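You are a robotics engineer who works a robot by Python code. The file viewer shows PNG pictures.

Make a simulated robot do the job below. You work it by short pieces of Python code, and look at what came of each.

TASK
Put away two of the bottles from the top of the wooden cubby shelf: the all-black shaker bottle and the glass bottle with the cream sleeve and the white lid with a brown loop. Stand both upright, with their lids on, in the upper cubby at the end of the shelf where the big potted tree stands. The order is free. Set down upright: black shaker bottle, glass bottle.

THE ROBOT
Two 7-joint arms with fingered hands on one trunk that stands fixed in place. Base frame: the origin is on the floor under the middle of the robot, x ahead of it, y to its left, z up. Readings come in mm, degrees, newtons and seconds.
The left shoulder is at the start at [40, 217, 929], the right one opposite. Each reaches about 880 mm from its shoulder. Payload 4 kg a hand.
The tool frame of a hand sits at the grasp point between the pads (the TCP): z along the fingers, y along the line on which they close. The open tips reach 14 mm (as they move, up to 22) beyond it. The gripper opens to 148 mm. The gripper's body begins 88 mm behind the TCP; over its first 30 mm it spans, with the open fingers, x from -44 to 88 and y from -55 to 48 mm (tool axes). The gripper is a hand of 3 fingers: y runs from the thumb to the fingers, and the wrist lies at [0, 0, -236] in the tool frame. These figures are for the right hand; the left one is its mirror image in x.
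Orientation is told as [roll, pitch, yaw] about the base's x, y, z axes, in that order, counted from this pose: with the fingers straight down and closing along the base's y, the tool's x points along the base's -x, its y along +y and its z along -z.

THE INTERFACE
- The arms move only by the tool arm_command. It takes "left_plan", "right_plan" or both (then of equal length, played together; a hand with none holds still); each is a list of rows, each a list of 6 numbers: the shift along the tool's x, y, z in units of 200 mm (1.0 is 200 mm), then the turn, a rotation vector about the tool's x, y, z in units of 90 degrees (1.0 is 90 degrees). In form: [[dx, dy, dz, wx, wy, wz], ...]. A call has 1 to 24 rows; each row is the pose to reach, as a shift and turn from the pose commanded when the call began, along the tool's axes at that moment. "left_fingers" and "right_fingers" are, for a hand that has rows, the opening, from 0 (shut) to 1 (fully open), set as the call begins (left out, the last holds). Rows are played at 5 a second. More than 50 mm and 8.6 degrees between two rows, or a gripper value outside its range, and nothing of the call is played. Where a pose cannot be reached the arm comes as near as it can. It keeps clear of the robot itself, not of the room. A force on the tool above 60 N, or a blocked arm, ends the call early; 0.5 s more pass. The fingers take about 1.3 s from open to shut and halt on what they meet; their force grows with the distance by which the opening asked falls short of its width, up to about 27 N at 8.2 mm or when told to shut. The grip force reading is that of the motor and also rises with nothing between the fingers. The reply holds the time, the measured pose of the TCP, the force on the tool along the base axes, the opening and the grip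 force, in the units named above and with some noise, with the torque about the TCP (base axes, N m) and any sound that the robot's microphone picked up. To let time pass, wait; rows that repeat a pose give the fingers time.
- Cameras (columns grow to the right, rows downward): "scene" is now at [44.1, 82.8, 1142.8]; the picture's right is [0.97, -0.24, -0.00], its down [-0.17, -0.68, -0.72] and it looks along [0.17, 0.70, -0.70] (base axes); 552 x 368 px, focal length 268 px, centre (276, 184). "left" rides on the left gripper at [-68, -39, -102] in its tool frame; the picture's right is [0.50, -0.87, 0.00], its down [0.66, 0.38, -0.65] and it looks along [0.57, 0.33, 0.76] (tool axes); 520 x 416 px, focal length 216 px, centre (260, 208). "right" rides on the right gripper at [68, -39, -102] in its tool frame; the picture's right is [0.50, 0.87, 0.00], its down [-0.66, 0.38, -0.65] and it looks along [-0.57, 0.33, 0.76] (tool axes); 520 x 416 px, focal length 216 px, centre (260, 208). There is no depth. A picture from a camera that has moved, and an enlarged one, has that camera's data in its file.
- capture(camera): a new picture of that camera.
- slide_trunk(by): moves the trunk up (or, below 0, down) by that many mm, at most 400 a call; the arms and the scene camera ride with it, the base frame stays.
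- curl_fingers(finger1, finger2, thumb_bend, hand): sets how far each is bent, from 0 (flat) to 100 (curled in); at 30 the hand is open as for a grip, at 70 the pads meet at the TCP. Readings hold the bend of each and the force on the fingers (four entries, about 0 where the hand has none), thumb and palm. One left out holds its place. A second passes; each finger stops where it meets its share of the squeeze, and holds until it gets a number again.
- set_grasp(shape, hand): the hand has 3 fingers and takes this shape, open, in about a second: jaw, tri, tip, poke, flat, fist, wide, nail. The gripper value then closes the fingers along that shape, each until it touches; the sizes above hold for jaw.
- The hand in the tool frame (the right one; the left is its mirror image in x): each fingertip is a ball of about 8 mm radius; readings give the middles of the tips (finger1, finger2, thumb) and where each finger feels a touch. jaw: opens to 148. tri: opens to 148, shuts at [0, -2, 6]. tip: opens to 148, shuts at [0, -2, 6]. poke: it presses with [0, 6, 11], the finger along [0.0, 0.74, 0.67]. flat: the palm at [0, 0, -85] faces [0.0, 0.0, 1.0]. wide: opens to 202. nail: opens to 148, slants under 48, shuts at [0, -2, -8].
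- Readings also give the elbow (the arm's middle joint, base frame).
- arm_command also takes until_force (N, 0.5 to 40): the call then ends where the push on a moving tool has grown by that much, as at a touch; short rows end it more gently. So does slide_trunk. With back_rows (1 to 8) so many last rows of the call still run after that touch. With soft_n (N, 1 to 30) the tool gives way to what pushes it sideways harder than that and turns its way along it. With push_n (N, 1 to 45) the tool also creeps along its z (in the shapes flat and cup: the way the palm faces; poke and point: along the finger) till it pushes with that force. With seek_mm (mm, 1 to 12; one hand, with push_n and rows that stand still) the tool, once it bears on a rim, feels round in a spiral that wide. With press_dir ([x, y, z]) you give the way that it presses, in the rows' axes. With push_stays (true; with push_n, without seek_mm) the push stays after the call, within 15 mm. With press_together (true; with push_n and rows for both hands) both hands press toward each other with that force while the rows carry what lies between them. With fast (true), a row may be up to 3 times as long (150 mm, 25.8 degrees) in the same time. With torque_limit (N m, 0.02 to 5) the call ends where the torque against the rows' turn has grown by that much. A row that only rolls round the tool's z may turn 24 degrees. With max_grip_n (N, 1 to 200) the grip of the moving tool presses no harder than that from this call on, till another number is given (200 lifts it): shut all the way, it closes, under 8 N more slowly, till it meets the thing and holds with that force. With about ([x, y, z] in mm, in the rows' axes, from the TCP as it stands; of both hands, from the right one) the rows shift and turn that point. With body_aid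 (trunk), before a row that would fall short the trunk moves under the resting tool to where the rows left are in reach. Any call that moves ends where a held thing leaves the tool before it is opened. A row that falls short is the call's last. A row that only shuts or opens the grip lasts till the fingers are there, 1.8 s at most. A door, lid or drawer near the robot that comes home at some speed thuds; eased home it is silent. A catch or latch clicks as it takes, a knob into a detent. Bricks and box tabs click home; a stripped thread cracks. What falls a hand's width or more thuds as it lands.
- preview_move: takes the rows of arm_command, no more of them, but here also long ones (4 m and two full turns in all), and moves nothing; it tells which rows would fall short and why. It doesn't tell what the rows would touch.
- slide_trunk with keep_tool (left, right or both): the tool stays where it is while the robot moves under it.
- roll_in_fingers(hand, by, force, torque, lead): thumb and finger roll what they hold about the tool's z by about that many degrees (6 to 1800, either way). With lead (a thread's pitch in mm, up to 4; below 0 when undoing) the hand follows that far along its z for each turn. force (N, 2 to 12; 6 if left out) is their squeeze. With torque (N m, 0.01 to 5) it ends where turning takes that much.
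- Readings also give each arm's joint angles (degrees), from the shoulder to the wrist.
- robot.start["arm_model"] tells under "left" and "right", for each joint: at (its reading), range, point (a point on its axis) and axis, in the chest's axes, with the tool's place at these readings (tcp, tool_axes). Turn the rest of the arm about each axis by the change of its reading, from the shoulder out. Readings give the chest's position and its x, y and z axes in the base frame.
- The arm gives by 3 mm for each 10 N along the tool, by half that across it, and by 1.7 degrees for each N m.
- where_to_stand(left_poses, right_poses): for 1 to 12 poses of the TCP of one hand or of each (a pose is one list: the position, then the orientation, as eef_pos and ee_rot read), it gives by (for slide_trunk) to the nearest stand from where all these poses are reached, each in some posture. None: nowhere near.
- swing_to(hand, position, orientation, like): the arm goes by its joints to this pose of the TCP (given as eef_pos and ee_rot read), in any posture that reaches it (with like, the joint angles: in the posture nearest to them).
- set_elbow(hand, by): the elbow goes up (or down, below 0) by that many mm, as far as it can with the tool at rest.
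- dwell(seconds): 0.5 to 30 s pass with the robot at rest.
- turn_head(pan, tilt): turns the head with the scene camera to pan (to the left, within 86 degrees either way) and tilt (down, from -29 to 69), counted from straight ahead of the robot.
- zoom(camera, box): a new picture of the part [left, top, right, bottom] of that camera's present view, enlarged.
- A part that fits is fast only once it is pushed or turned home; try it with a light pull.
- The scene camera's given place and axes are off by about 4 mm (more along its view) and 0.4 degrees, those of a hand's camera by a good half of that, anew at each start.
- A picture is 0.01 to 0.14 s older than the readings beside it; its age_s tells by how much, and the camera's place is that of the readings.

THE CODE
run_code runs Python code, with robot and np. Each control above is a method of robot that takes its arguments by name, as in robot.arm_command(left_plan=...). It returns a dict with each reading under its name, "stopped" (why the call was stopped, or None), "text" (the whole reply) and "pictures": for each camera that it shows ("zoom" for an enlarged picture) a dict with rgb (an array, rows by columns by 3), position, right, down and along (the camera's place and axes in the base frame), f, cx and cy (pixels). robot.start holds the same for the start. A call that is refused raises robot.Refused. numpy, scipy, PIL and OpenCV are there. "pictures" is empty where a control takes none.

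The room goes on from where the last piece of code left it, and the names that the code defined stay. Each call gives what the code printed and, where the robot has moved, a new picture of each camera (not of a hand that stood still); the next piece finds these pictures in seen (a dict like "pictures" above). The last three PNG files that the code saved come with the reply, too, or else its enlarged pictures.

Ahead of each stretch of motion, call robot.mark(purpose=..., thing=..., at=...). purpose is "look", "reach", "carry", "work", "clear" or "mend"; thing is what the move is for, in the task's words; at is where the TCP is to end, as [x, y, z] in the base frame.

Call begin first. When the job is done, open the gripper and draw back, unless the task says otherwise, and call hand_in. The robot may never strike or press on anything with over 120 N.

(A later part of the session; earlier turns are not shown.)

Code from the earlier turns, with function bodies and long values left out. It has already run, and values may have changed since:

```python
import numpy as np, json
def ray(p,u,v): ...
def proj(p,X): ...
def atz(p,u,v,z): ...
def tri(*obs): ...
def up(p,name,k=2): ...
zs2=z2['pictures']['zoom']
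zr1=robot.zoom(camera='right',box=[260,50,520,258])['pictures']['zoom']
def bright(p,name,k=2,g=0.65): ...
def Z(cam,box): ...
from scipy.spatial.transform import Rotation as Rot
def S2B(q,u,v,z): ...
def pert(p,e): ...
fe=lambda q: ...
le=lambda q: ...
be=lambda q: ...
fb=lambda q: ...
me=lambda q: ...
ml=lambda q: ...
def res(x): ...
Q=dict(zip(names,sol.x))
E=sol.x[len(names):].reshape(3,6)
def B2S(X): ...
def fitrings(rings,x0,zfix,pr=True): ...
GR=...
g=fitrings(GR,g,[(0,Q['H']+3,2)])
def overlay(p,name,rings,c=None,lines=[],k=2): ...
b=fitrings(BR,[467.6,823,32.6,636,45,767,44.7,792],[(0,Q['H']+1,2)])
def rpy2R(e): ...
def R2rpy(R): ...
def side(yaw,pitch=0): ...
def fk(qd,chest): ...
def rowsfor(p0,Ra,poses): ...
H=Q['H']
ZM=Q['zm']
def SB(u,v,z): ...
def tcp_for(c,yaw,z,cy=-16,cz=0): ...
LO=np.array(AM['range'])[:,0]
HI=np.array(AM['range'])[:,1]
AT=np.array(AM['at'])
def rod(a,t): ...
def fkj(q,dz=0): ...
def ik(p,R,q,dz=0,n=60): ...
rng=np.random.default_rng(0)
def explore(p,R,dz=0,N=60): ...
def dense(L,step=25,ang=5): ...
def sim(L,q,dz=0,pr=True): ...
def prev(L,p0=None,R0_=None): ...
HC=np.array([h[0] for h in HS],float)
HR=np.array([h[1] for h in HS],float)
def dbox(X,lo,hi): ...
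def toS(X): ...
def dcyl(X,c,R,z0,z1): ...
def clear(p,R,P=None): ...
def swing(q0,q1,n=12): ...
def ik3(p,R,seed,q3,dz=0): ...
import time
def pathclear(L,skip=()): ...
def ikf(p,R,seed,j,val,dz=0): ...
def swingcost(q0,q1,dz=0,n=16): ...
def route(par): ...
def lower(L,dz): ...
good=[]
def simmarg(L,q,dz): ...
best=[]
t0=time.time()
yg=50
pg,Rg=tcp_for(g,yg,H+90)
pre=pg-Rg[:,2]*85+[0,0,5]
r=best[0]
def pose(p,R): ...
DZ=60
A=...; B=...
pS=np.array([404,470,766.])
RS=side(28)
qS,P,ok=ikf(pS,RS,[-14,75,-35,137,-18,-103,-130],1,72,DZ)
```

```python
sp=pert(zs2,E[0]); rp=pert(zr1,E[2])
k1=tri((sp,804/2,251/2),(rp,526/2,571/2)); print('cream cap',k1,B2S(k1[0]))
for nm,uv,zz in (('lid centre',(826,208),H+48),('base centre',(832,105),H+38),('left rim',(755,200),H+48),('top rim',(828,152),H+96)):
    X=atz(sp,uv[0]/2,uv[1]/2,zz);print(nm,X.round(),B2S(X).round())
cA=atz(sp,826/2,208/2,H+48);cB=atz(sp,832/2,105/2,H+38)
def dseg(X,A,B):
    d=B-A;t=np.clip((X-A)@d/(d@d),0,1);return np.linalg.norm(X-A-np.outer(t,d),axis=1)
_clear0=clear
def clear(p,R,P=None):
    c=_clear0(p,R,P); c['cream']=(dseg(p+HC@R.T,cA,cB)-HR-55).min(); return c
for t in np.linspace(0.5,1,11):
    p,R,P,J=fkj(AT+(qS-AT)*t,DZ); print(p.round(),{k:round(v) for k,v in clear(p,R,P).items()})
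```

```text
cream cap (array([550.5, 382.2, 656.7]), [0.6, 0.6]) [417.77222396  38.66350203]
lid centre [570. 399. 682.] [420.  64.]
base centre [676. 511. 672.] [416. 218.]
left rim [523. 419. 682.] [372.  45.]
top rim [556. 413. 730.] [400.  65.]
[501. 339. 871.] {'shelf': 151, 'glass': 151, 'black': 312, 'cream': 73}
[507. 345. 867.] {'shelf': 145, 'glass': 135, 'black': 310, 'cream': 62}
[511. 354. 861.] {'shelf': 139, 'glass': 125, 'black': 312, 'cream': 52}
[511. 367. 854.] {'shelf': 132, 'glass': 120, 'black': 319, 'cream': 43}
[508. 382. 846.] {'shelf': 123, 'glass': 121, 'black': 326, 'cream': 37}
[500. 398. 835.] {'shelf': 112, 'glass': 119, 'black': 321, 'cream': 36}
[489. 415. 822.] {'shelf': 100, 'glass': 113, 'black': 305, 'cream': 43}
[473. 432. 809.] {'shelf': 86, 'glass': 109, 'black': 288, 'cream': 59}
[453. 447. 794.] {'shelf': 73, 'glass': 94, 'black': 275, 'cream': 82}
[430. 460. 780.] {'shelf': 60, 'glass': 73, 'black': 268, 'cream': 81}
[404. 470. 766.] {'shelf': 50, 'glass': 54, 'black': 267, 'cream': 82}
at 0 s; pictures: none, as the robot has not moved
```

```python
DZ=68
pS=np.array([402,472,778.]);RS=side(28)
qS,P,ok=ikf(pS,RS,qS,1,73,DZ); c=swingcost(AT,qS,DZ); print(qS.round(1),ok,c)
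assert ok and c[0]>42 and c[3]<180
def show(r):
    print(r['stopped'],{k:r[k] for k in ('time_s','left_eef_pos','left_ee_rot','left_force','left_torque','left_width','left_grip_force','left_joint angles','left_elbow','chest position') if k in r})
pg,Rg=tcp_for(g,45,H+90,-17,3)
robot.mark(purpose='reach',thing='glass bottle',at=[float(x) for x in pg])
r=robot.slide_trunk(by=DZ); show(r)
r=robot.swing_to(hand='left',position=[float(x) for x in pS],orientation=[0,-90,28],like=[float(x) for x in qS]); print(r['text'])
```

```text
[ -20.6   73.   -25.   137.5  -17.6 -100.2 -133.4] True (np.float64(43.56210510788692), np.float64(450.0447303720109), np.float64(0.0), np.float64(166.4352374536453))
None {'time_s': 1.5, 'left_eef_pos': [333.3, 402.5, 1018.8], 'left_ee_rot': [-0.2, 0.2, 0.2], 'left_force': [-0.1, 0.4, 0.3], 'left_torque': [0.01, -0.01, -0.01], 'left_width': 148.1, 'left_grip_force': 0.0, 'left_joint angles': [1.8, 132.8, 11.0, 108.6, -78.7, 105.0, -102.1], 'left_elbow': [61.5, 480.1, 1250.6], 'chest position': [3.7, 2.8, 997.7]}
time_s: 7.6
left_eef_pos: [403.6, 471.7, 777.4]
left_ee_rot: [-154.4, -89.8, -177.5]
left_force: [-0.2, 0.6, 0.0]
left_torque: [-0.02, 0.01, -0.02]
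left_width: 148.1
left_grip_force: 0.0
left_shape: jaw
left_bend: [30.0, 30.0, 30.0]
left_finger forces: [0.0, 0.0, 0.0, 0.0, 0.1, 0.0]
left_fingertips: [[-70.2, 40.6, 6.0], [71.0, 41.0, 5.9], [0.1, -82.1, 6.2]]
left_joint angles: [-21.0, 72.0, -24.3, 136.8, -18.9, -98.9, -134.2]
left_elbow: [21.5, 561.3, 872.5]
right_eef_pos: [521.0, 37.9, 1001.4]
right_ee_rot: [-0.1, 0.2, 0.0]
right_force: [0.5, -0.3, -0.6]
right_torque: [-0.02, 0.01, 0.04]
right_width: 148.0
right_grip_force: 0.0
right_shape: jaw
right_bend: [30.0, 30.0, 30.0]
right_finger forces: [0.0, 0.1, 0.0, 0.0, 0.0, 0.1]
right_fingertips: [[70.7, 41.0, 6.5], [-71.2, 40.1, 6.8], [0.0, -82.6, 6.1]]
right_joint angles: [118.9, -0.1, -94.4, 58.9, -107.3, 126.0, 106.0]
right_elbow: [362.5, -186.0, 1175.4]
trunk travel left (down, up): [-168.0, 338.0]
chest position: [2.4, 2.2, 998.6]
chest axes: [[1.0, 0.0, -0.0033], [0.0, 1.0, -0.0021], [0.0033, 0.0021, 1.0]]
head pan, tilt: [76.1, 44.0]
at 8 s; pictures: scene, right, left
```

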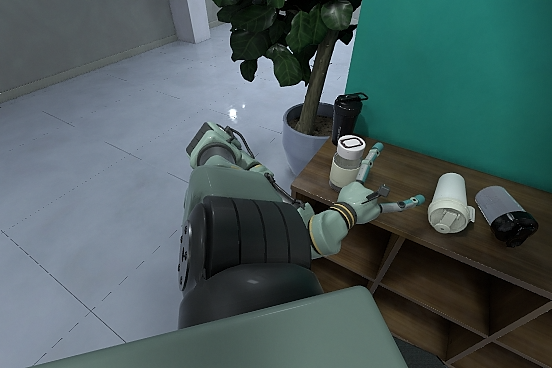

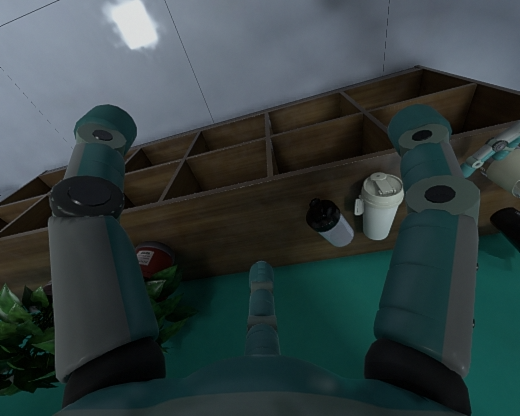

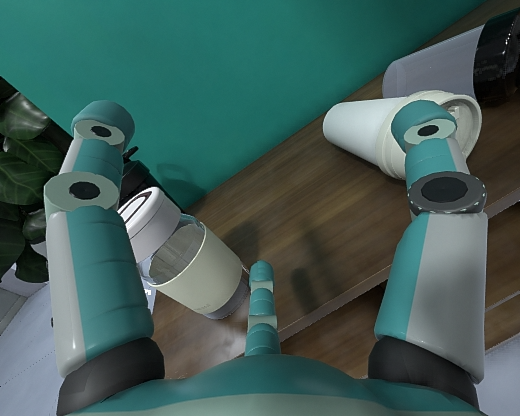

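```python
last=r
P1=dict(seen)
zg1=Z('left',[100,170,280,330]); zk1=Z('scene',[310,80,400,150]); zh1=Z('scene',[300,120,440,260])
rg=[(g[0],g[1],g[2+2*i],g[3+2*i]) for i in range(6)]+[(b[0],b[1],b[2+2*i],b[3+2*i]) for i in range(3)]
shelf_lines=[(SB(0,0,H),SB(700,0,H)),(SB(0,0,H),SB(0,377,H)),(SB(0,377,H),SB(700,377,H)),(SB(20.6,0,H-21),SB(700,0,H-21)),(SB(20.6,0,ZM),SB(700,0,ZM)),(SB(20.6,0,ZM),SB(20.6,0,H-21)),(SB(335.3,0,ZM),SB(335.3,0,H-21)),(SB(20.6,0,ZM),SB(20.6,360,ZM)),(SB(335.3,0,ZM),SB(335.3,360,ZM))]
overlay(zg1,'a.png',rg[:6],None,shelf_lines[:4]);overlay(zk1,'b.png',rg[6:],0);overlay(zh1,'c.png',rg[:6],0,shelf_lines[:7])
```

```text
at 8 s; pictures: a.png, b.png, c.png
```

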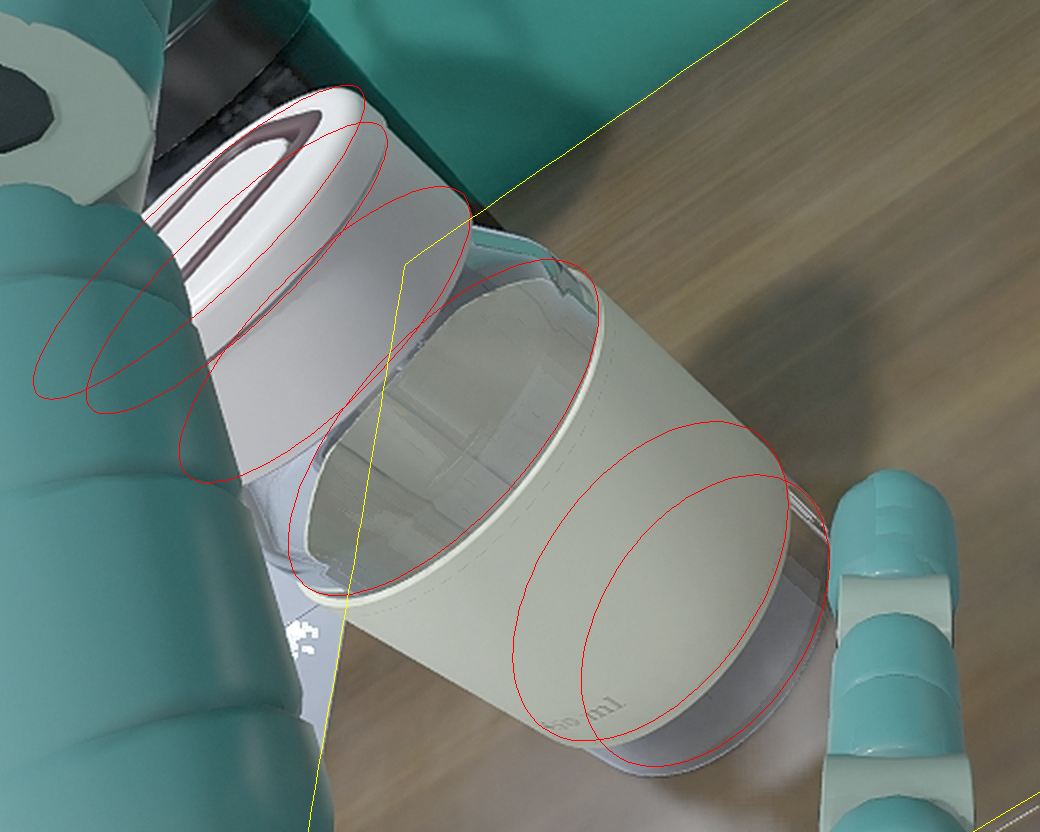

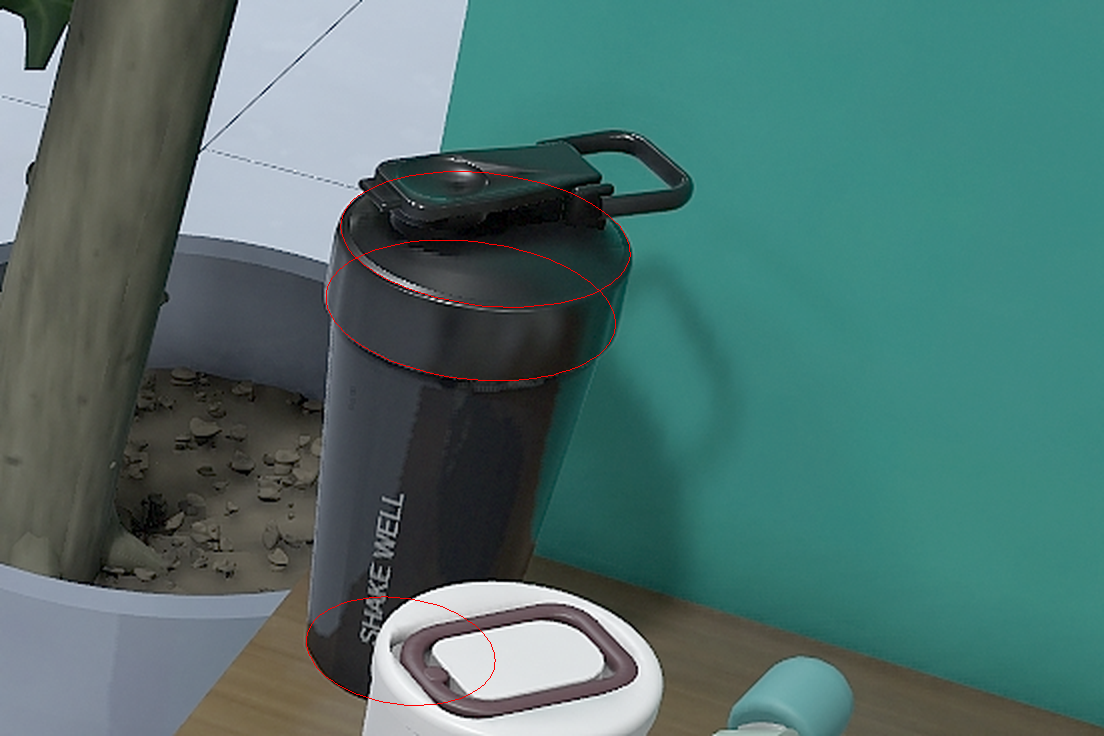

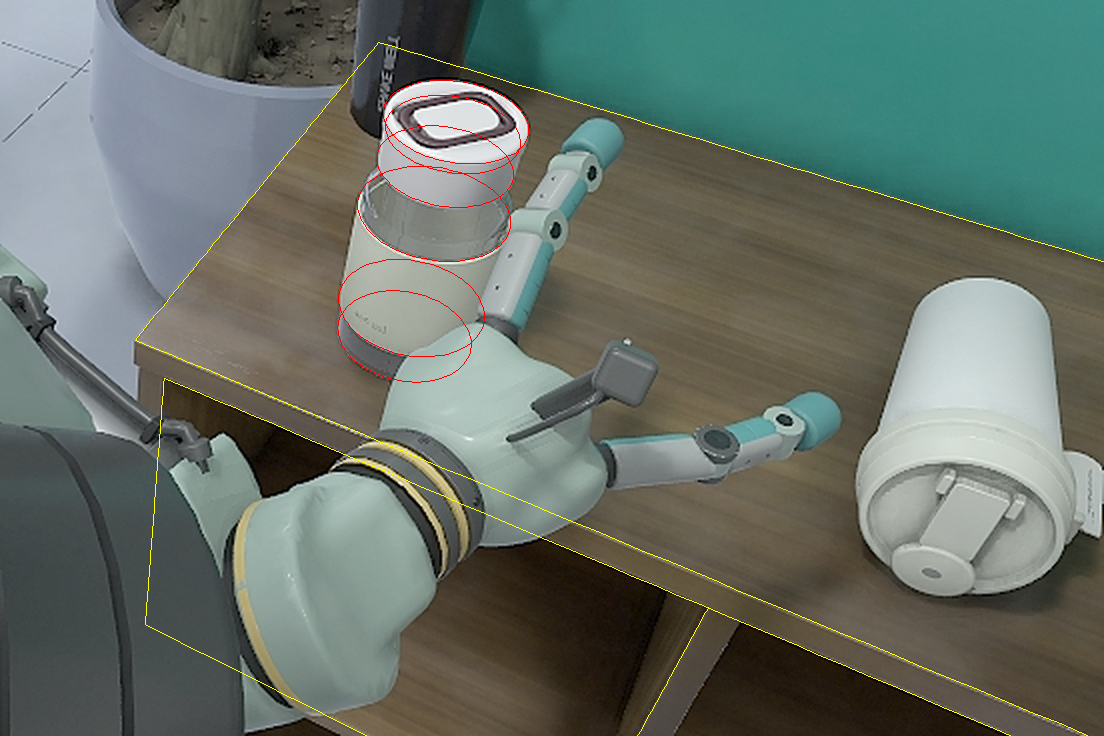

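```python
GR2=GR+[(0,None,zg1,[(590,752),(650,776),(720,755),(780,700)]),(1,None,zg1,[(545,738),(600,747),(670,720),(740,645),(780,570),(789,510)]),
(2,None,zg1,[(300,585),(345,606),(420,585),(500,520),(570,420),(603,330)]),(3,None,zg1,[(245,485),(320,440),(400,365),(460,280),(472,220)])]
g2=fitrings(GR2,g,[(0,Q['H']+3,2)]); print(B2S(g2))
from scipy.interpolate import CubicSpline
def smooth(W,vmax=40,amax=7.5,vend=8,vstart=15,blend=35,acc=12):
    """W: list of (x,y,z,yaw); corners rounded; returns list of (p,R) rows with a ramped speed"""
    W=np.array(W,float); k=np.array([1,1,1,vmax/amax]); X=W*k; pts=[X[0]]
    bl=np.broadcast_to(blend,(max(len(X)-2,0),))
    for i in range(1,len(X)-1):
        a,c,d=X[i-1],X[i],X[i+1]; la,lb=np.linalg.norm(c-a),np.linalg.norm(d-c)
        A=c+(a-c)*min(bl[i-1]/la,.5 if i>1 else 1);B=c+(d-c)*min(bl[i-1]/lb,.5 if i<len(X)-2 else 1)
        pts+=[(1-t)**2*A+2*t*(1-t)*c+t*t*B for t in np.linspace(0,1,12)]
    pts=np.array(pts+[X[-1]]); S=np.r_[0,np.cumsum(np.linalg.norm(np.diff(pts,axis=0),axis=1))]; Lt=S[-1]
    for n in range(1,200):
        st=np.array([min(vmax,vstart+acc*i,vend+acc*(n-1-i)) for i in range(n)],float)
        if st.sum()>=Lt: break
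    ss=np.cumsum(st)*Lt/st.sum()
    Y=np.stack([np.interp(ss,S,pts[:,j]) for j in range(4)],1)/k
    return [(y[:3],side(y[3])) for y in Y]
def wp(c,yaw,z,cy=-17,cz=3): return list(tcp_for(c,yaw,z,cy,cz)[0])+[yaw]
cmd=[pS.copy(),side(28)]
hg=H+90
pg,Rg=tcp_for(g2,45,hg,-17,3)
Wa=[list(pS)+[28],list(pg-Rg[:,2]*105+[0,0,4])+[45],list(pg)+[45]]
La=smooth(Wa,vmax=32,blend=50)
g=g2
for p,R in La: print(p.round(),round(np.degrees(np.arctan2(R[1,2],R[0,2]))),{k:round(v) for k,v in clear(p,R).items()})
A,B=route(dict(yaw=45,yr=33,W1=[0]*5,W2=[0]*5))
print(prev(La[1::2]+B,*cmd))
```

```text
[381.5 617.   40.6 635.2  42.4 656.8  41.4 725.6  35.2 757.6  33.6 779.6  36.4 788.5]
[-3.4 -1.8 -0.3  0.3  0.3 -0.5 -4.  -3.  -1.2 -0.5  0.2  1.  -2.9 -3.3 -1.7 -0.7  0.5  1.  -2.8 -1.6 -0.5  0.4  1.7  2.4 -1.2 -0.4  0.3  2.  -1.4 -2.2 -0.1 -0.   0.9  2.6 -1.9 -1.6 -2.4 -0.5 -1.7
 -1.3 -2.2 -0.  -2.2 -0.5 -1.1  2.2  1.8  0.3  2.1  2.1 -0.1 -0.2  1.9 -0.5  0.9 -0.1  0.4  0.7  4.2  3.2 -0.7  0.2  0.2 -0.5  0.3  1.7  0.1 -0.9]
[132.38102214  85.90065058]
[393. 479. 774.] 29 {'shelf': 58, 'glass': 47, 'black': 262, 'cream': 95}
[376. 492. 766.] 32 {'shelf': 50, 'glass': 38, 'black': 257, 'cream': 104}
[355. 507. 757.] 35 {'shelf': 41, 'glass': 34, 'black': 253, 'cream': 118}
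[335. 522. 747.] 38 {'shelf': 31, 'glass': 37, 'black': 251, 'cream': 134}
[316. 538. 738.] 42 {'shelf': 23, 'glass': 46, 'black': 249, 'cream': 152}
[312. 563. 730.] 44 {'shelf': 13, 'glass': 44, 'black': 233, 'cream': 164}
[328. 587. 726.] 45 {'shelf': 9, 'glass': 26, 'black': 205, 'cream': 163}
[349. 608. 725.] 45 {'shelf': 8, 'glass': 10, 'black': 175, 'cream': 160}
[362. 622. 724.] 45 {'shelf': 7, 'glass': 6, 'black': 157, 'cream': 160}
[367. 627. 724.] 45 {'shelf': 7, 'glass': 6, 'black': 149, 'cream': 159}
every row is in reach
at 8 s; pictures: scene
```

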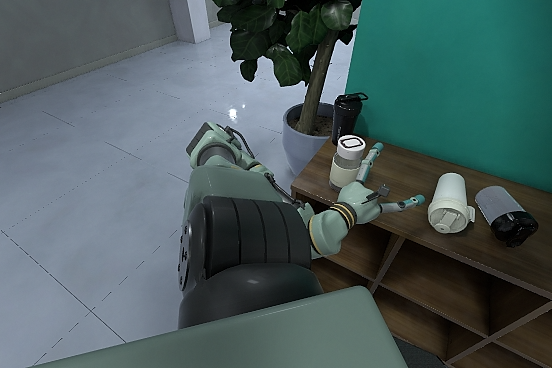

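```python
def go(L,**kw):
    global last
    rows=rowsfor(cmd[0],cmd[1],L)
    r=robot.arm_command(left_plan=[[float(x) for x in w] for w in rows],**kw)
    if r['stopped'] is None: cmd[0],cmd[1]=np.array(L[-1][0],float),L[-1][1]
    else: cmd[0],cmd[1]=np.array(r['left_eef_pos']),rpy2R(r['left_ee_rot'])
    last=r; print(r['text'].split('right_eef_pos')[0]); print('stopped',r['stopped'],'chest',r['chest position'],'err',(np.array(r['left_eef_pos'])-L[-1][0]).round(1),np.degrees(Rot.from_matrix(rpy2R(r['left_ee_rot'])@L[-1][1].T).as_rotvec()).round(1))
    return r
La=smooth(Wa,vmax=32,blend=45,acc=7,vend=7,vstart=18)
robot.mark(purpose='reach',thing='glass bottle',at=[float(x) for x in pg])
r=go(La)
```

```text
time_s: 10.2
left_eef_pos: [368.9, 627.4, 723.0]
left_ee_rot: [101.6, -89.9, -56.8]
left_force: [0.6, 0.2, -0.2]
left_torque: [-0.01, -0.02, 0.01]
left_width: 148.1
left_grip_force: 0.1
left_shape: jaw
left_bend: [30.0, 30.0, 30.0]
left_finger forces: [0.0, 0.1, 0.0, 0.0, 0.0, 0.0]
left_fingertips: [[-70.2, 40.6, 6.0], [71.0, 41.0, 5.9], [0.1, -82.1, 6.2]]
left_joint angles: [-33.8, 75.5, -14.2, 116.3, -13.5, -99.4, -114.5]
left_elbow: [8.7, 568.5, 898.5]

stopped None chest [3.5, 1.8, 996.9] err [ 1.5  0.5 -1. ] [ 0.1  0.1 -0.2]
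at 10 s; pictures: scene, left
```

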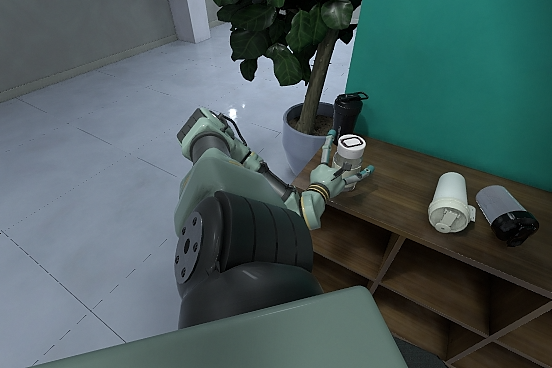

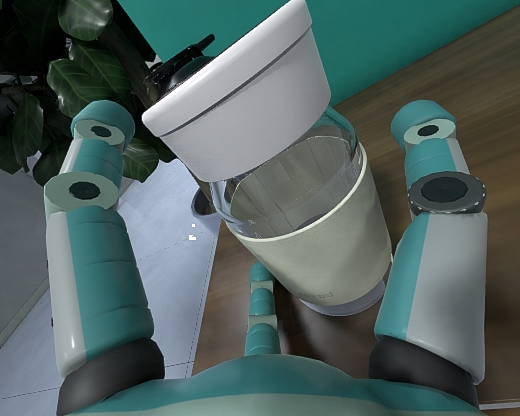

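```python
P2=dict(seen)
rg=[(g[0],g[1],g[2+2*i],g[3+2*i]) for i in range(6)]
overlay(P2['left'],'a.png',rg,None,shelf_lines[:3])
zh2=Z('scene',[300,120,390,200]); overlay(zh2,'b.png',rg,0)
```

```text
at 10 s; pictures: a.png, b.png
```

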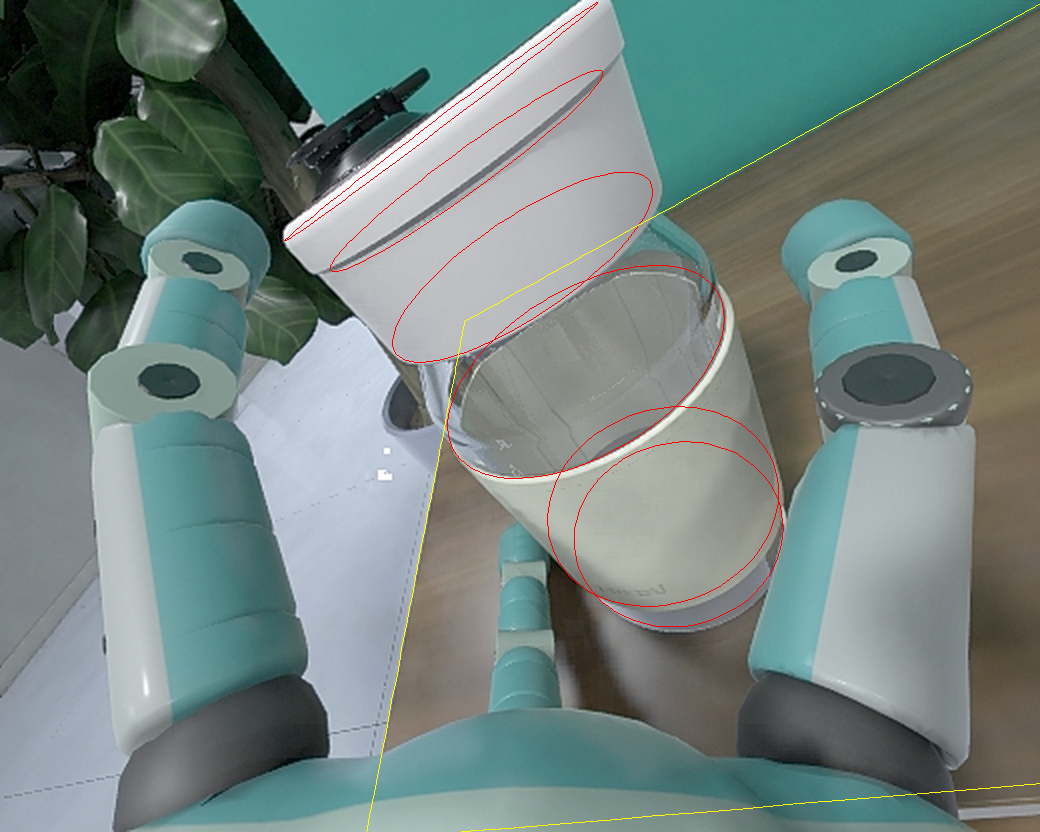

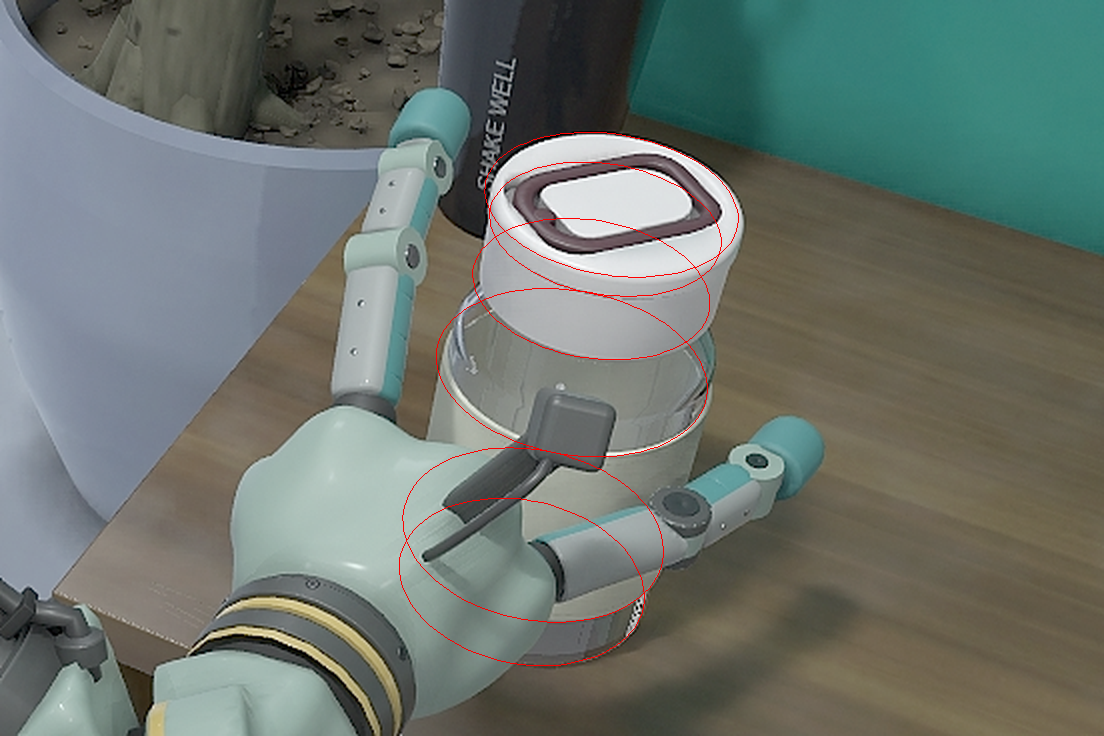

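```python
r=go([(cmd[0],cmd[1])],left_fingers=0,max_grip_n=20)
print(r['text'])
P3=r['pictures']
```

```text
time_s: 12.6
left_eef_pos: [368.1, 627.2, 722.9]
left_ee_rot: [64.7, -89.8, -19.8]
left_force: [-0.3, 0.1, 0.1]
left_mean force: [0.07, -0.11, -0.09]
left_torque: [0.03, 0.02, 0.0]
left_width: 99.4
left_grip_force: 0.2
left_shape: jaw
left_bend: [47.0, 44.0, 40.0]
left_finger forces: [0.1, 1.1, 0.0, 0.0, 0.3, 0.0]
left_fingertips: [[-44.6, 26.0, 6.1], [48.0, 28.3, 5.9], [-0.4, -67.9, 5.8]]
left_touch: [-, [47.8, 22.0, 3.2], [-0.1, -60.1, 0.4]]
left_joint angles: [-33.9, 75.5, -14.2, 116.3, -13.4, -99.4, -114.6]
left_elbow: [8.7, 568.5, 898.5]

stopped None chest [3.4, 1.9, 996.9] err [ 0.7  0.3 -1.1] [ 0.1  0.2 -0.1]
time_s: 12.6
left_eef_pos: [368.1, 627.2, 722.9]
left_ee_rot: [64.7, -89.8, -19.8]
left_force: [-0.3, 0.1, 0.1]
left_mean force: [0.07, -0.11, -0.09]
left_torque: [0.03, 0.02, 0.0]
left_width: 99.4
left_grip_force: 0.2
left_shape: jaw
left_bend: [47.0, 44.0, 40.0]
left_finger forces: [0.1, 1.1, 0.0, 0.0, 0.3, 0.0]
left_fingertips: [[-44.6, 26.0, 6.1], [48.0, 28.3, 5.9], [-0.4, -67.9, 5.8]]
left_touch: [-, [47.8, 22.0, 3.2], [-0.1, -60.1, 0.4]]
left_joint angles: [-33.9, 75.5, -14.2, 116.3, -13.4, -99.4, -114.6]
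left_elbow: [8.7, 568.5, 898.5]
right_eef_pos: [521.0, 38.0, 1001.4]
right_ee_rot: [-0.1, 0.2, 0.0]
right_force: [0.1, -0.1, 0.5]
right_mean force: [0.08, 0.15, 0.13]
right_torque: [0.01, -0.01, 0.04]
right_width: 148.0
right_grip_force: 0.0
right_shape: jaw
right_bend: [30.0, 30.0, 30.0]
right_finger forces: [0.0, 0.1, 0.0, 0.0, 0.0, 0.0]
right_fingertips: [[70.7, 41.0, 6.5], [-71.2, 40.1, 6.8], [0.0, -82.6, 6.1]]
right_joint angles: [119.1, -0.2, -94.5, 58.5, -107.2, 126.2, 105.6]
right_elbow: [361.1, -183.9, 1171.7]
left joints allow a turn about the tool's z of: [70.0, -360.0]
trunk travel left (down, up): [-168.0, 338.0]
chest position: [3.4, 1.9, 996.9]
chest axes: [[1.0, 0.0001, -0.0033], [-0.0001, 1.0, -0.0025], [0.0033, 0.0025, 1.0]]
head pan, tilt: [76.1, 44.0]
at 13 s; pictures: scene, left
```

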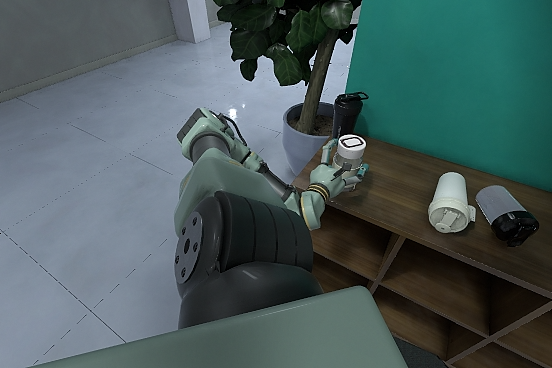

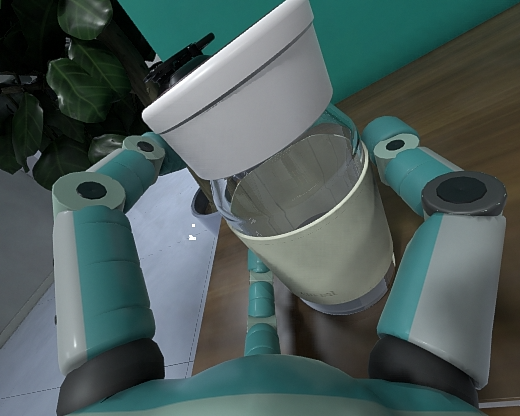

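```python
r=robot.dwell(seconds=0.5); print(r['text'].split('right_eef_pos')[0])
zh3=Z('scene',[300,120,390,200]); overlay(zh3,'b.png',rg,0)
P3=robot.capture(camera='left')['pictures']; overlay(P3['left'],'a.png',rg,None,shelf_lines[:3])
```

```text
time_s: 13.1
left_eef_pos: [368.2, 627.1, 723.0]
left_ee_rot: [68.1, -89.8, -23.3]
left_force: [-1.1, 0.8, 0.9]
left_mean force: [-0.18, 0.54, 0.34]
left_torque: [0.04, 0.02, -0.02]
left_width: 92.8
left_grip_force: 0.1
left_shape: jaw
left_bend: [50.0, 46.0, 40.0]
left_finger forces: [0.6, 1.3, 0.0, 0.0, 1.0, 0.0]
left_fingertips: [[-39.4, 23.1, 6.2], [45.9, 27.1, 6.2], [0.0, -68.3, 6.1]]
left_touch: [[-38.1, 15.3, 5.2], [46.1, 20.4, 3.2], [-0.6, -60.9, 0.8]]
left_joint angles: [-33.8, 75.5, -14.2, 116.3, -13.4, -99.4, -114.6]
left_elbow: [8.7, 568.5, 898.5]
at 13 s; pictures: scene, left, b.png, a.png
```

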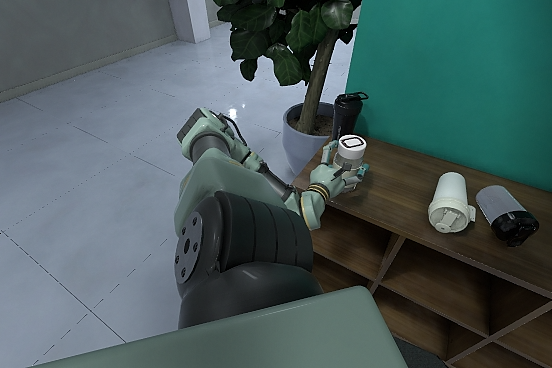

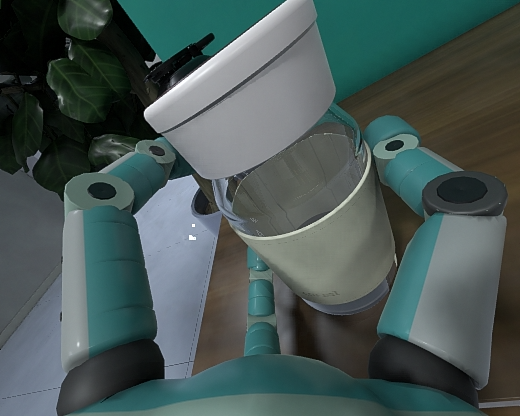

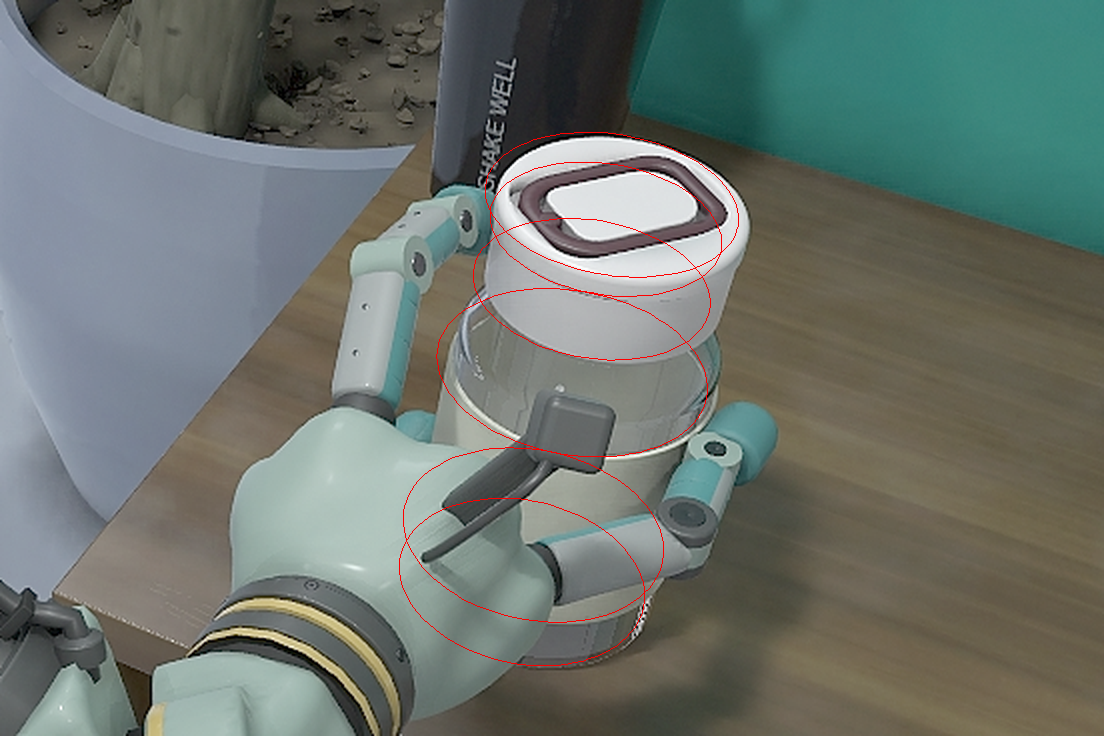

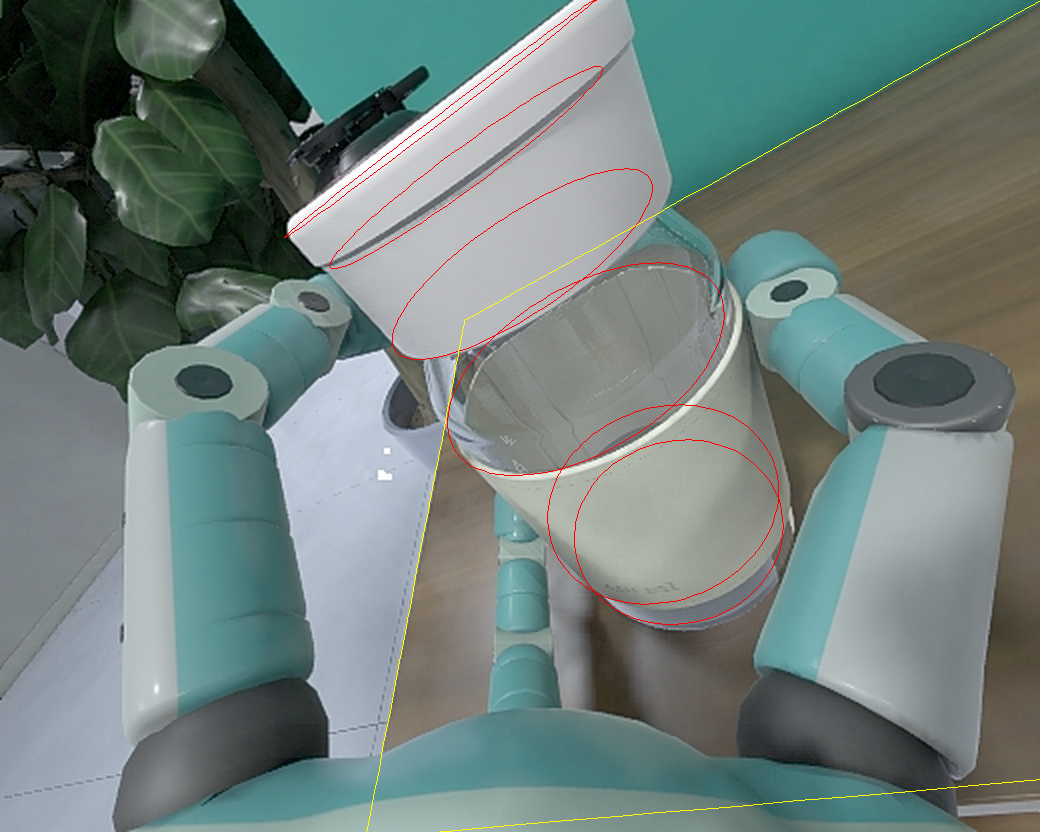

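```python
r=robot.dwell(seconds=0.7); print(r['text'].split('right_eef_pos')[0])
```

```text
time_s: 13.8
left_eef_pos: [368.6, 626.9, 722.8]
left_ee_rot: [84.3, -89.7, -39.5]
left_force: [-1.1, 0.4, 1.3]
left_mean force: [-1.08, 0.87, 0.4]
left_torque: [0.05, 0.02, -0.02]
left_width: 89.8
left_grip_force: 0.1
left_shape: jaw
left_bend: [52.0, 46.0, 40.0]
left_finger forces: [1.4, 0.8, 0.1, 0.1, 1.4, 0.1]
left_fingertips: [[-34.2, 22.4, 6.6], [45.9, 27.1, 6.2], [0.0, -68.3, 6.1]]
left_touch: [[-37.0, 15.5, 6.1], [44.3, 19.9, 4.6], [-0.1, -60.4, 0.5]]
left_joint angles: [-33.9, 75.5, -14.2, 116.3, -13.4, -99.4, -114.6]
left_elbow: [8.7, 568.5, 898.5]
at 14 s; pictures: scene, left
```

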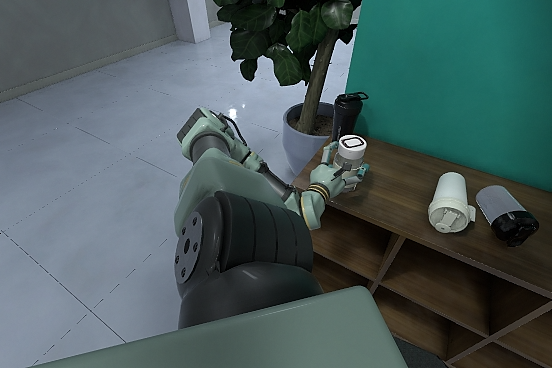

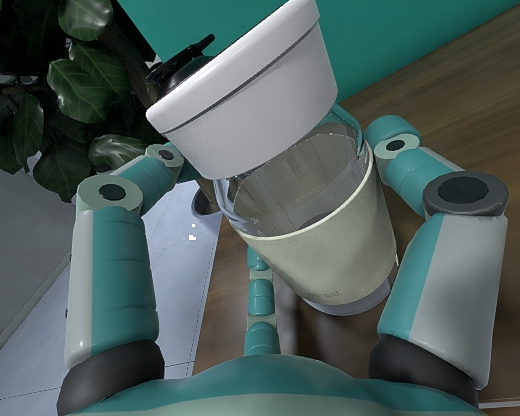

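```python
r=robot.dwell(seconds=0.8); print(r['text'].split('right_eef_pos')[0])
zh3=Z('scene',[310,125,390,195]); overlay(zh3,'b.png',[],0)
```

```text
time_s: 14.6
left_eef_pos: [368.5, 627.0, 722.7]
left_ee_rot: [71.1, -89.9, -26.3]
left_force: [-0.2, 0.9, 0.9]
left_mean force: [-0.98, 0.94, 0.81]
left_torque: [-0.01, -0.02, 0.01]
left_width: 86.9
left_grip_force: 0.1
left_shape: jaw
left_bend: [55.0, 46.0, 40.0]
left_finger forces: [2.1, 0.7, 0.0, 0.0, 1.7, 0.0]
left_fingertips: [[-31.3, 19.6, 7.3], [45.9, 27.1, 6.2], [0.0, -68.3, 6.1]]
left_touch: [[-35.4, 15.5, 0.6], [45.3, 19.7, 4.8], [-0.4, -60.8, 2.0]]
left_joint angles: [-33.9, 75.5, -14.2, 116.3, -13.4, -99.4, -114.5]
left_elbow: [8.9, 569.2, 897.4]
at 15 s; pictures: scene, left, b.png
```

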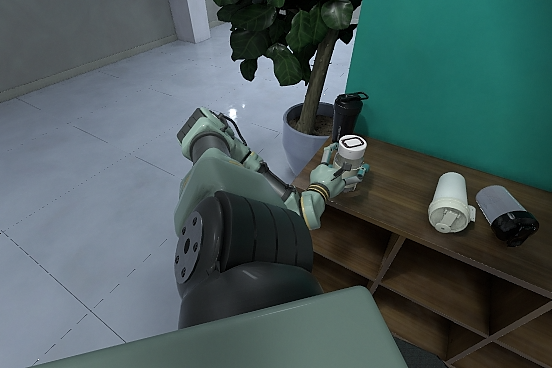

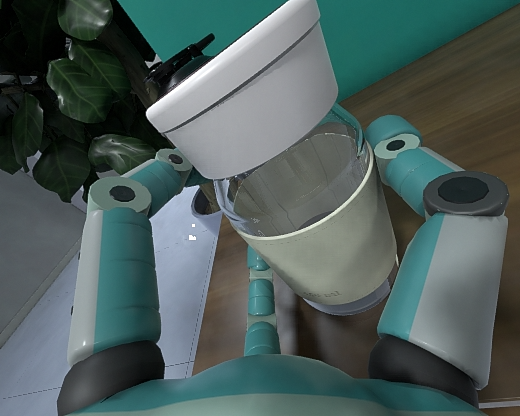

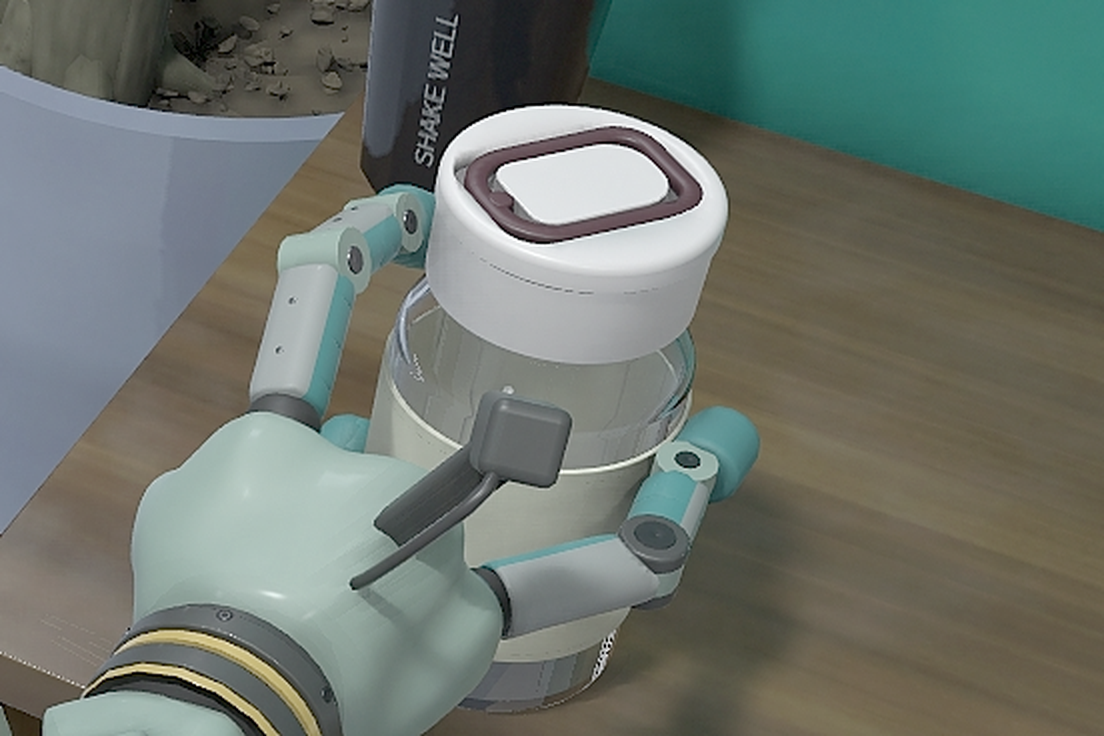

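```python
r=robot.dwell(seconds=1.0); print(r['text'].split('right_eef_pos')[0])
```

```text
time_s: 15.6
left_eef_pos: [369.5, 628.3, 726.0]
left_ee_rot: [128.2, -89.6, -83.3]
left_force: [0.9, 0.5, 4.0]
left_mean force: [0.69, 1.07, 2.6]
left_torque: [0.14, 0.08, 0.04]
left_width: 77.9
left_grip_force: 20.0
left_shape: jaw
left_bend: [57.0, 52.0, 43.0]
left_finger forces: [18.3, 12.6, 0.0, 0.1, 26.7, 0.1]
left_fingertips: [[-24.8, 21.8, 5.2], [32.8, 25.9, 4.3], [0.0, -63.3, 5.3]]
left_touch: [[-23.7, 16.9, 4.0], [32.6, 21.0, 3.3], [0.8, -58.9, -1.0]]
left_joint angles: [-33.8, 75.6, -14.2, 116.2, -13.6, -99.4, -114.7]
left_elbow: [9.6, 568.2, 897.5]
at 16 s; pictures: scene, left
```

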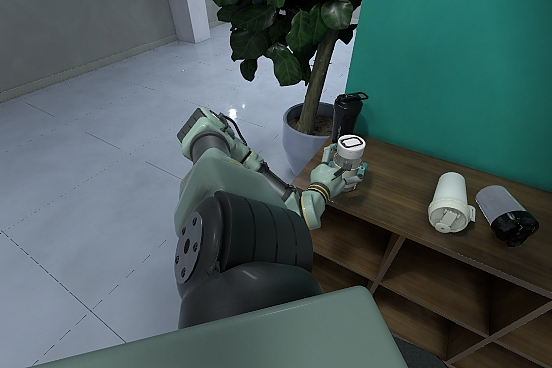

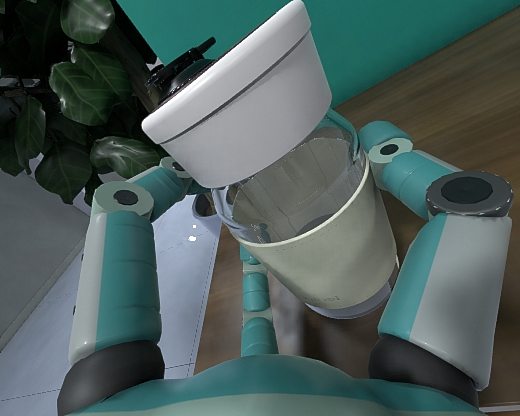

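```python
P4=dict(seen)
overlay(P4['left'],'a.png',rg,None,shelf_lines[:3])
zh4=Z('scene',[310,125,390,195]); overlay(zh4,'b.png',rg,0)
yaw_of=lambda R:float(np.degrees(np.arctan2(R[1,2],R[0,2])))
Gt=SB(243,125,0)
Wc=[list(cmd[0])+[45],list(cmd[0]+[0,0,28])+[45],wp(SB(160,-85,0),30,H+92+28),wp(SB(205,-85,0),32,ZM+92+28),wp(Gt,39,ZM+92+22)]
Lc=smooth(Wc,vmax=42,blend=[22,55,55],acc=10,vstart=10,vend=10)
def bottle_clear(p,R,rad,h,hh,cy=-17,cz=3):
    c=p+R@np.array([0,cy,cz]); u,v=B2S(c); z0=c[2]-hh; z1=z0+h
    out=[]
    for (ulo,uhi,zlo,zhi) in ((0,2000,H-21,H),(0,2000,ZM-16,ZM),(0,20.6,0,H),(335.3,352,0,H)):
        dxy=np.hypot(max(ulo-u,u-uhi,0),max(-v,0))-rad; dz=max(zlo-z1,z0-zhi)
        out.append(np.hypot(max(dxy,0),max(dz,0)) if max(dxy,dz)>0 else max(dxy,dz))
    return np.round(out)
def hand_clear(p,R):
    X=toS(p+HC@R.T)
    return np.round([(dbox(X,np.array([ulo,0,zlo]),np.array([uhi,380,zhi]))-HR).min() for (ulo,uhi,zlo,zhi) in ((0,2000,H-21,H),(0,2000,ZM-16,ZM),(0,20.6,0,H),(335.3,352,0,H))])
q=np.array(last['left_joint angles']);dzt=last['chest position'][2]-928.8
for p,R in Lc:
    q,P,ok=ik(p,R,q,dzt)
    print(p.round(),round(yaw_of(R)),'bottle',bottle_clear(p,R,42.5,156,92),'hand',hand_clear(p,R),ok,q.round())
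print(len(Lc),prev(Lc[:24],*cmd))
```

```text
[367. 627. 733.] 45 bottle [  7. 283.  70. 161.] hand [ 16. 292.  49. 158.] True [ -37.   77.  -12.  118.  -11. -101. -113.]
[363. 620. 749.] 44 bottle [ 23. 298.  74. 161.] hand [ 32. 307.  58. 167.] True [ -45.   81.   -6.  122.   -8. -105. -109.]
[348. 600. 752.] 42 bottle [ 26. 302.  79. 157.] hand [ 35. 311.  63. 167.] True [ -54.   83.   -2.  126.   -8. -110. -106.]
[329. 573. 753.] 39 bottle [ 27. 302.  85. 152.] hand [ 36. 311.  67. 163.] True [ -61.   82.   -0.  130.  -12. -114. -104.]
[308. 544. 753.] 36 bottle [ 27. 302.  91. 147.] hand [ 37. 312.  76. 161.] True [ -63.   81.   -3.  134.  -16. -117. -103.]
[288. 515. 751.] 33 bottle [ 27. 301. 105. 147.] hand [ 49. 313.  88. 166.] True [ -62.   79.  -10.  138.  -23. -119. -105.]
[275. 491. 728.] 31 bottle [ 38. 280. 121. 147.] hand [ 56. 294.  99. 160.] True [ -51.   74.  -23.  136.  -31. -116. -109.]
[277. 482. 690.] 30 bottle [ 43. 243. 130. 143.] hand [ 56. 258. 105. 141.] True [ -43.   67.  -30.  129.  -37. -110. -112.]
[281. 478. 651.] 31 bottle [ 43. 205. 135. 137.] hand [ 64. 221. 110. 127.] True [ -36.   62.  -34.  122.  -41. -106. -113.]
[286. 473. 612.] 31 bottle [ 43. 167. 141. 132.] hand [ 73. 184. 116. 121.] True [ -31.   57.  -38.  114.  -44. -103. -112.]
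[290. 469. 573.] 31 bottle [ 43. 130. 147. 126.] hand [ 58. 148. 121. 116.] True [ -27.   52.  -41.  105.  -47. -100. -110.]
[295. 464. 534.] 32 bottle [ 45.  94. 152. 121.] hand [ 58. 114. 127. 112.] True [ -23.   47.  -43.   96.  -50.  -98. -107.]
[306. 465. 498.] 32 bottle [ 61.  57. 156. 109.] hand [ 64.  79. 130. 100.] True [ -18.   42.  -45.   86.  -52.  -96. -104.]
[335. 481. 479.] 33 bottle [ 70.  28. 154.  88.] hand [ 59.  46. 128.  69.] True [ -13.   40.  -46.   78.  -53.  -92. -102.]
[367. 503. 477.] 35 bottle [ 72.  26. 156.  73.] hand [ 54.  36. 127.  42.] True [  -8.   40.  -46.   73.  -52.  -88. -103.]
[399. 525. 476.] 36 bottle [ 73.  25. 163.  66.] hand [ 54.  34. 133.  33.] True [  -3.   40.  -46.   67.  -51.  -84. -103.]
[429. 546. 474.] 37 bottle [ 75.  24. 170.  60.] hand [ 56.  33. 135.  26.] True [   3.   39.  -47.   61.  -51.  -80. -102.]
[452. 562. 474.] 38 bottle [ 75.  23. 175.  55.] hand [ 48.  32. 137.  21.] True [   7.   38.  -48.   54.  -52.  -76. -101.]
[467. 573. 473.] 39 bottle [ 76.  22. 178.  51.] hand [ 47.  31. 141.  18.] True [  10.   37.  -49.   49.  -53.  -74. -100.]
[475. 578. 473.] 39 bottle [ 76.  22. 180.  50.] hand [ 47.  31. 143.  16.] True [ 12.  36. -50.  47. -54. -73. -99.]
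20 every row is in reach
at 16 s; pictures: scene, a.png, b.png
```

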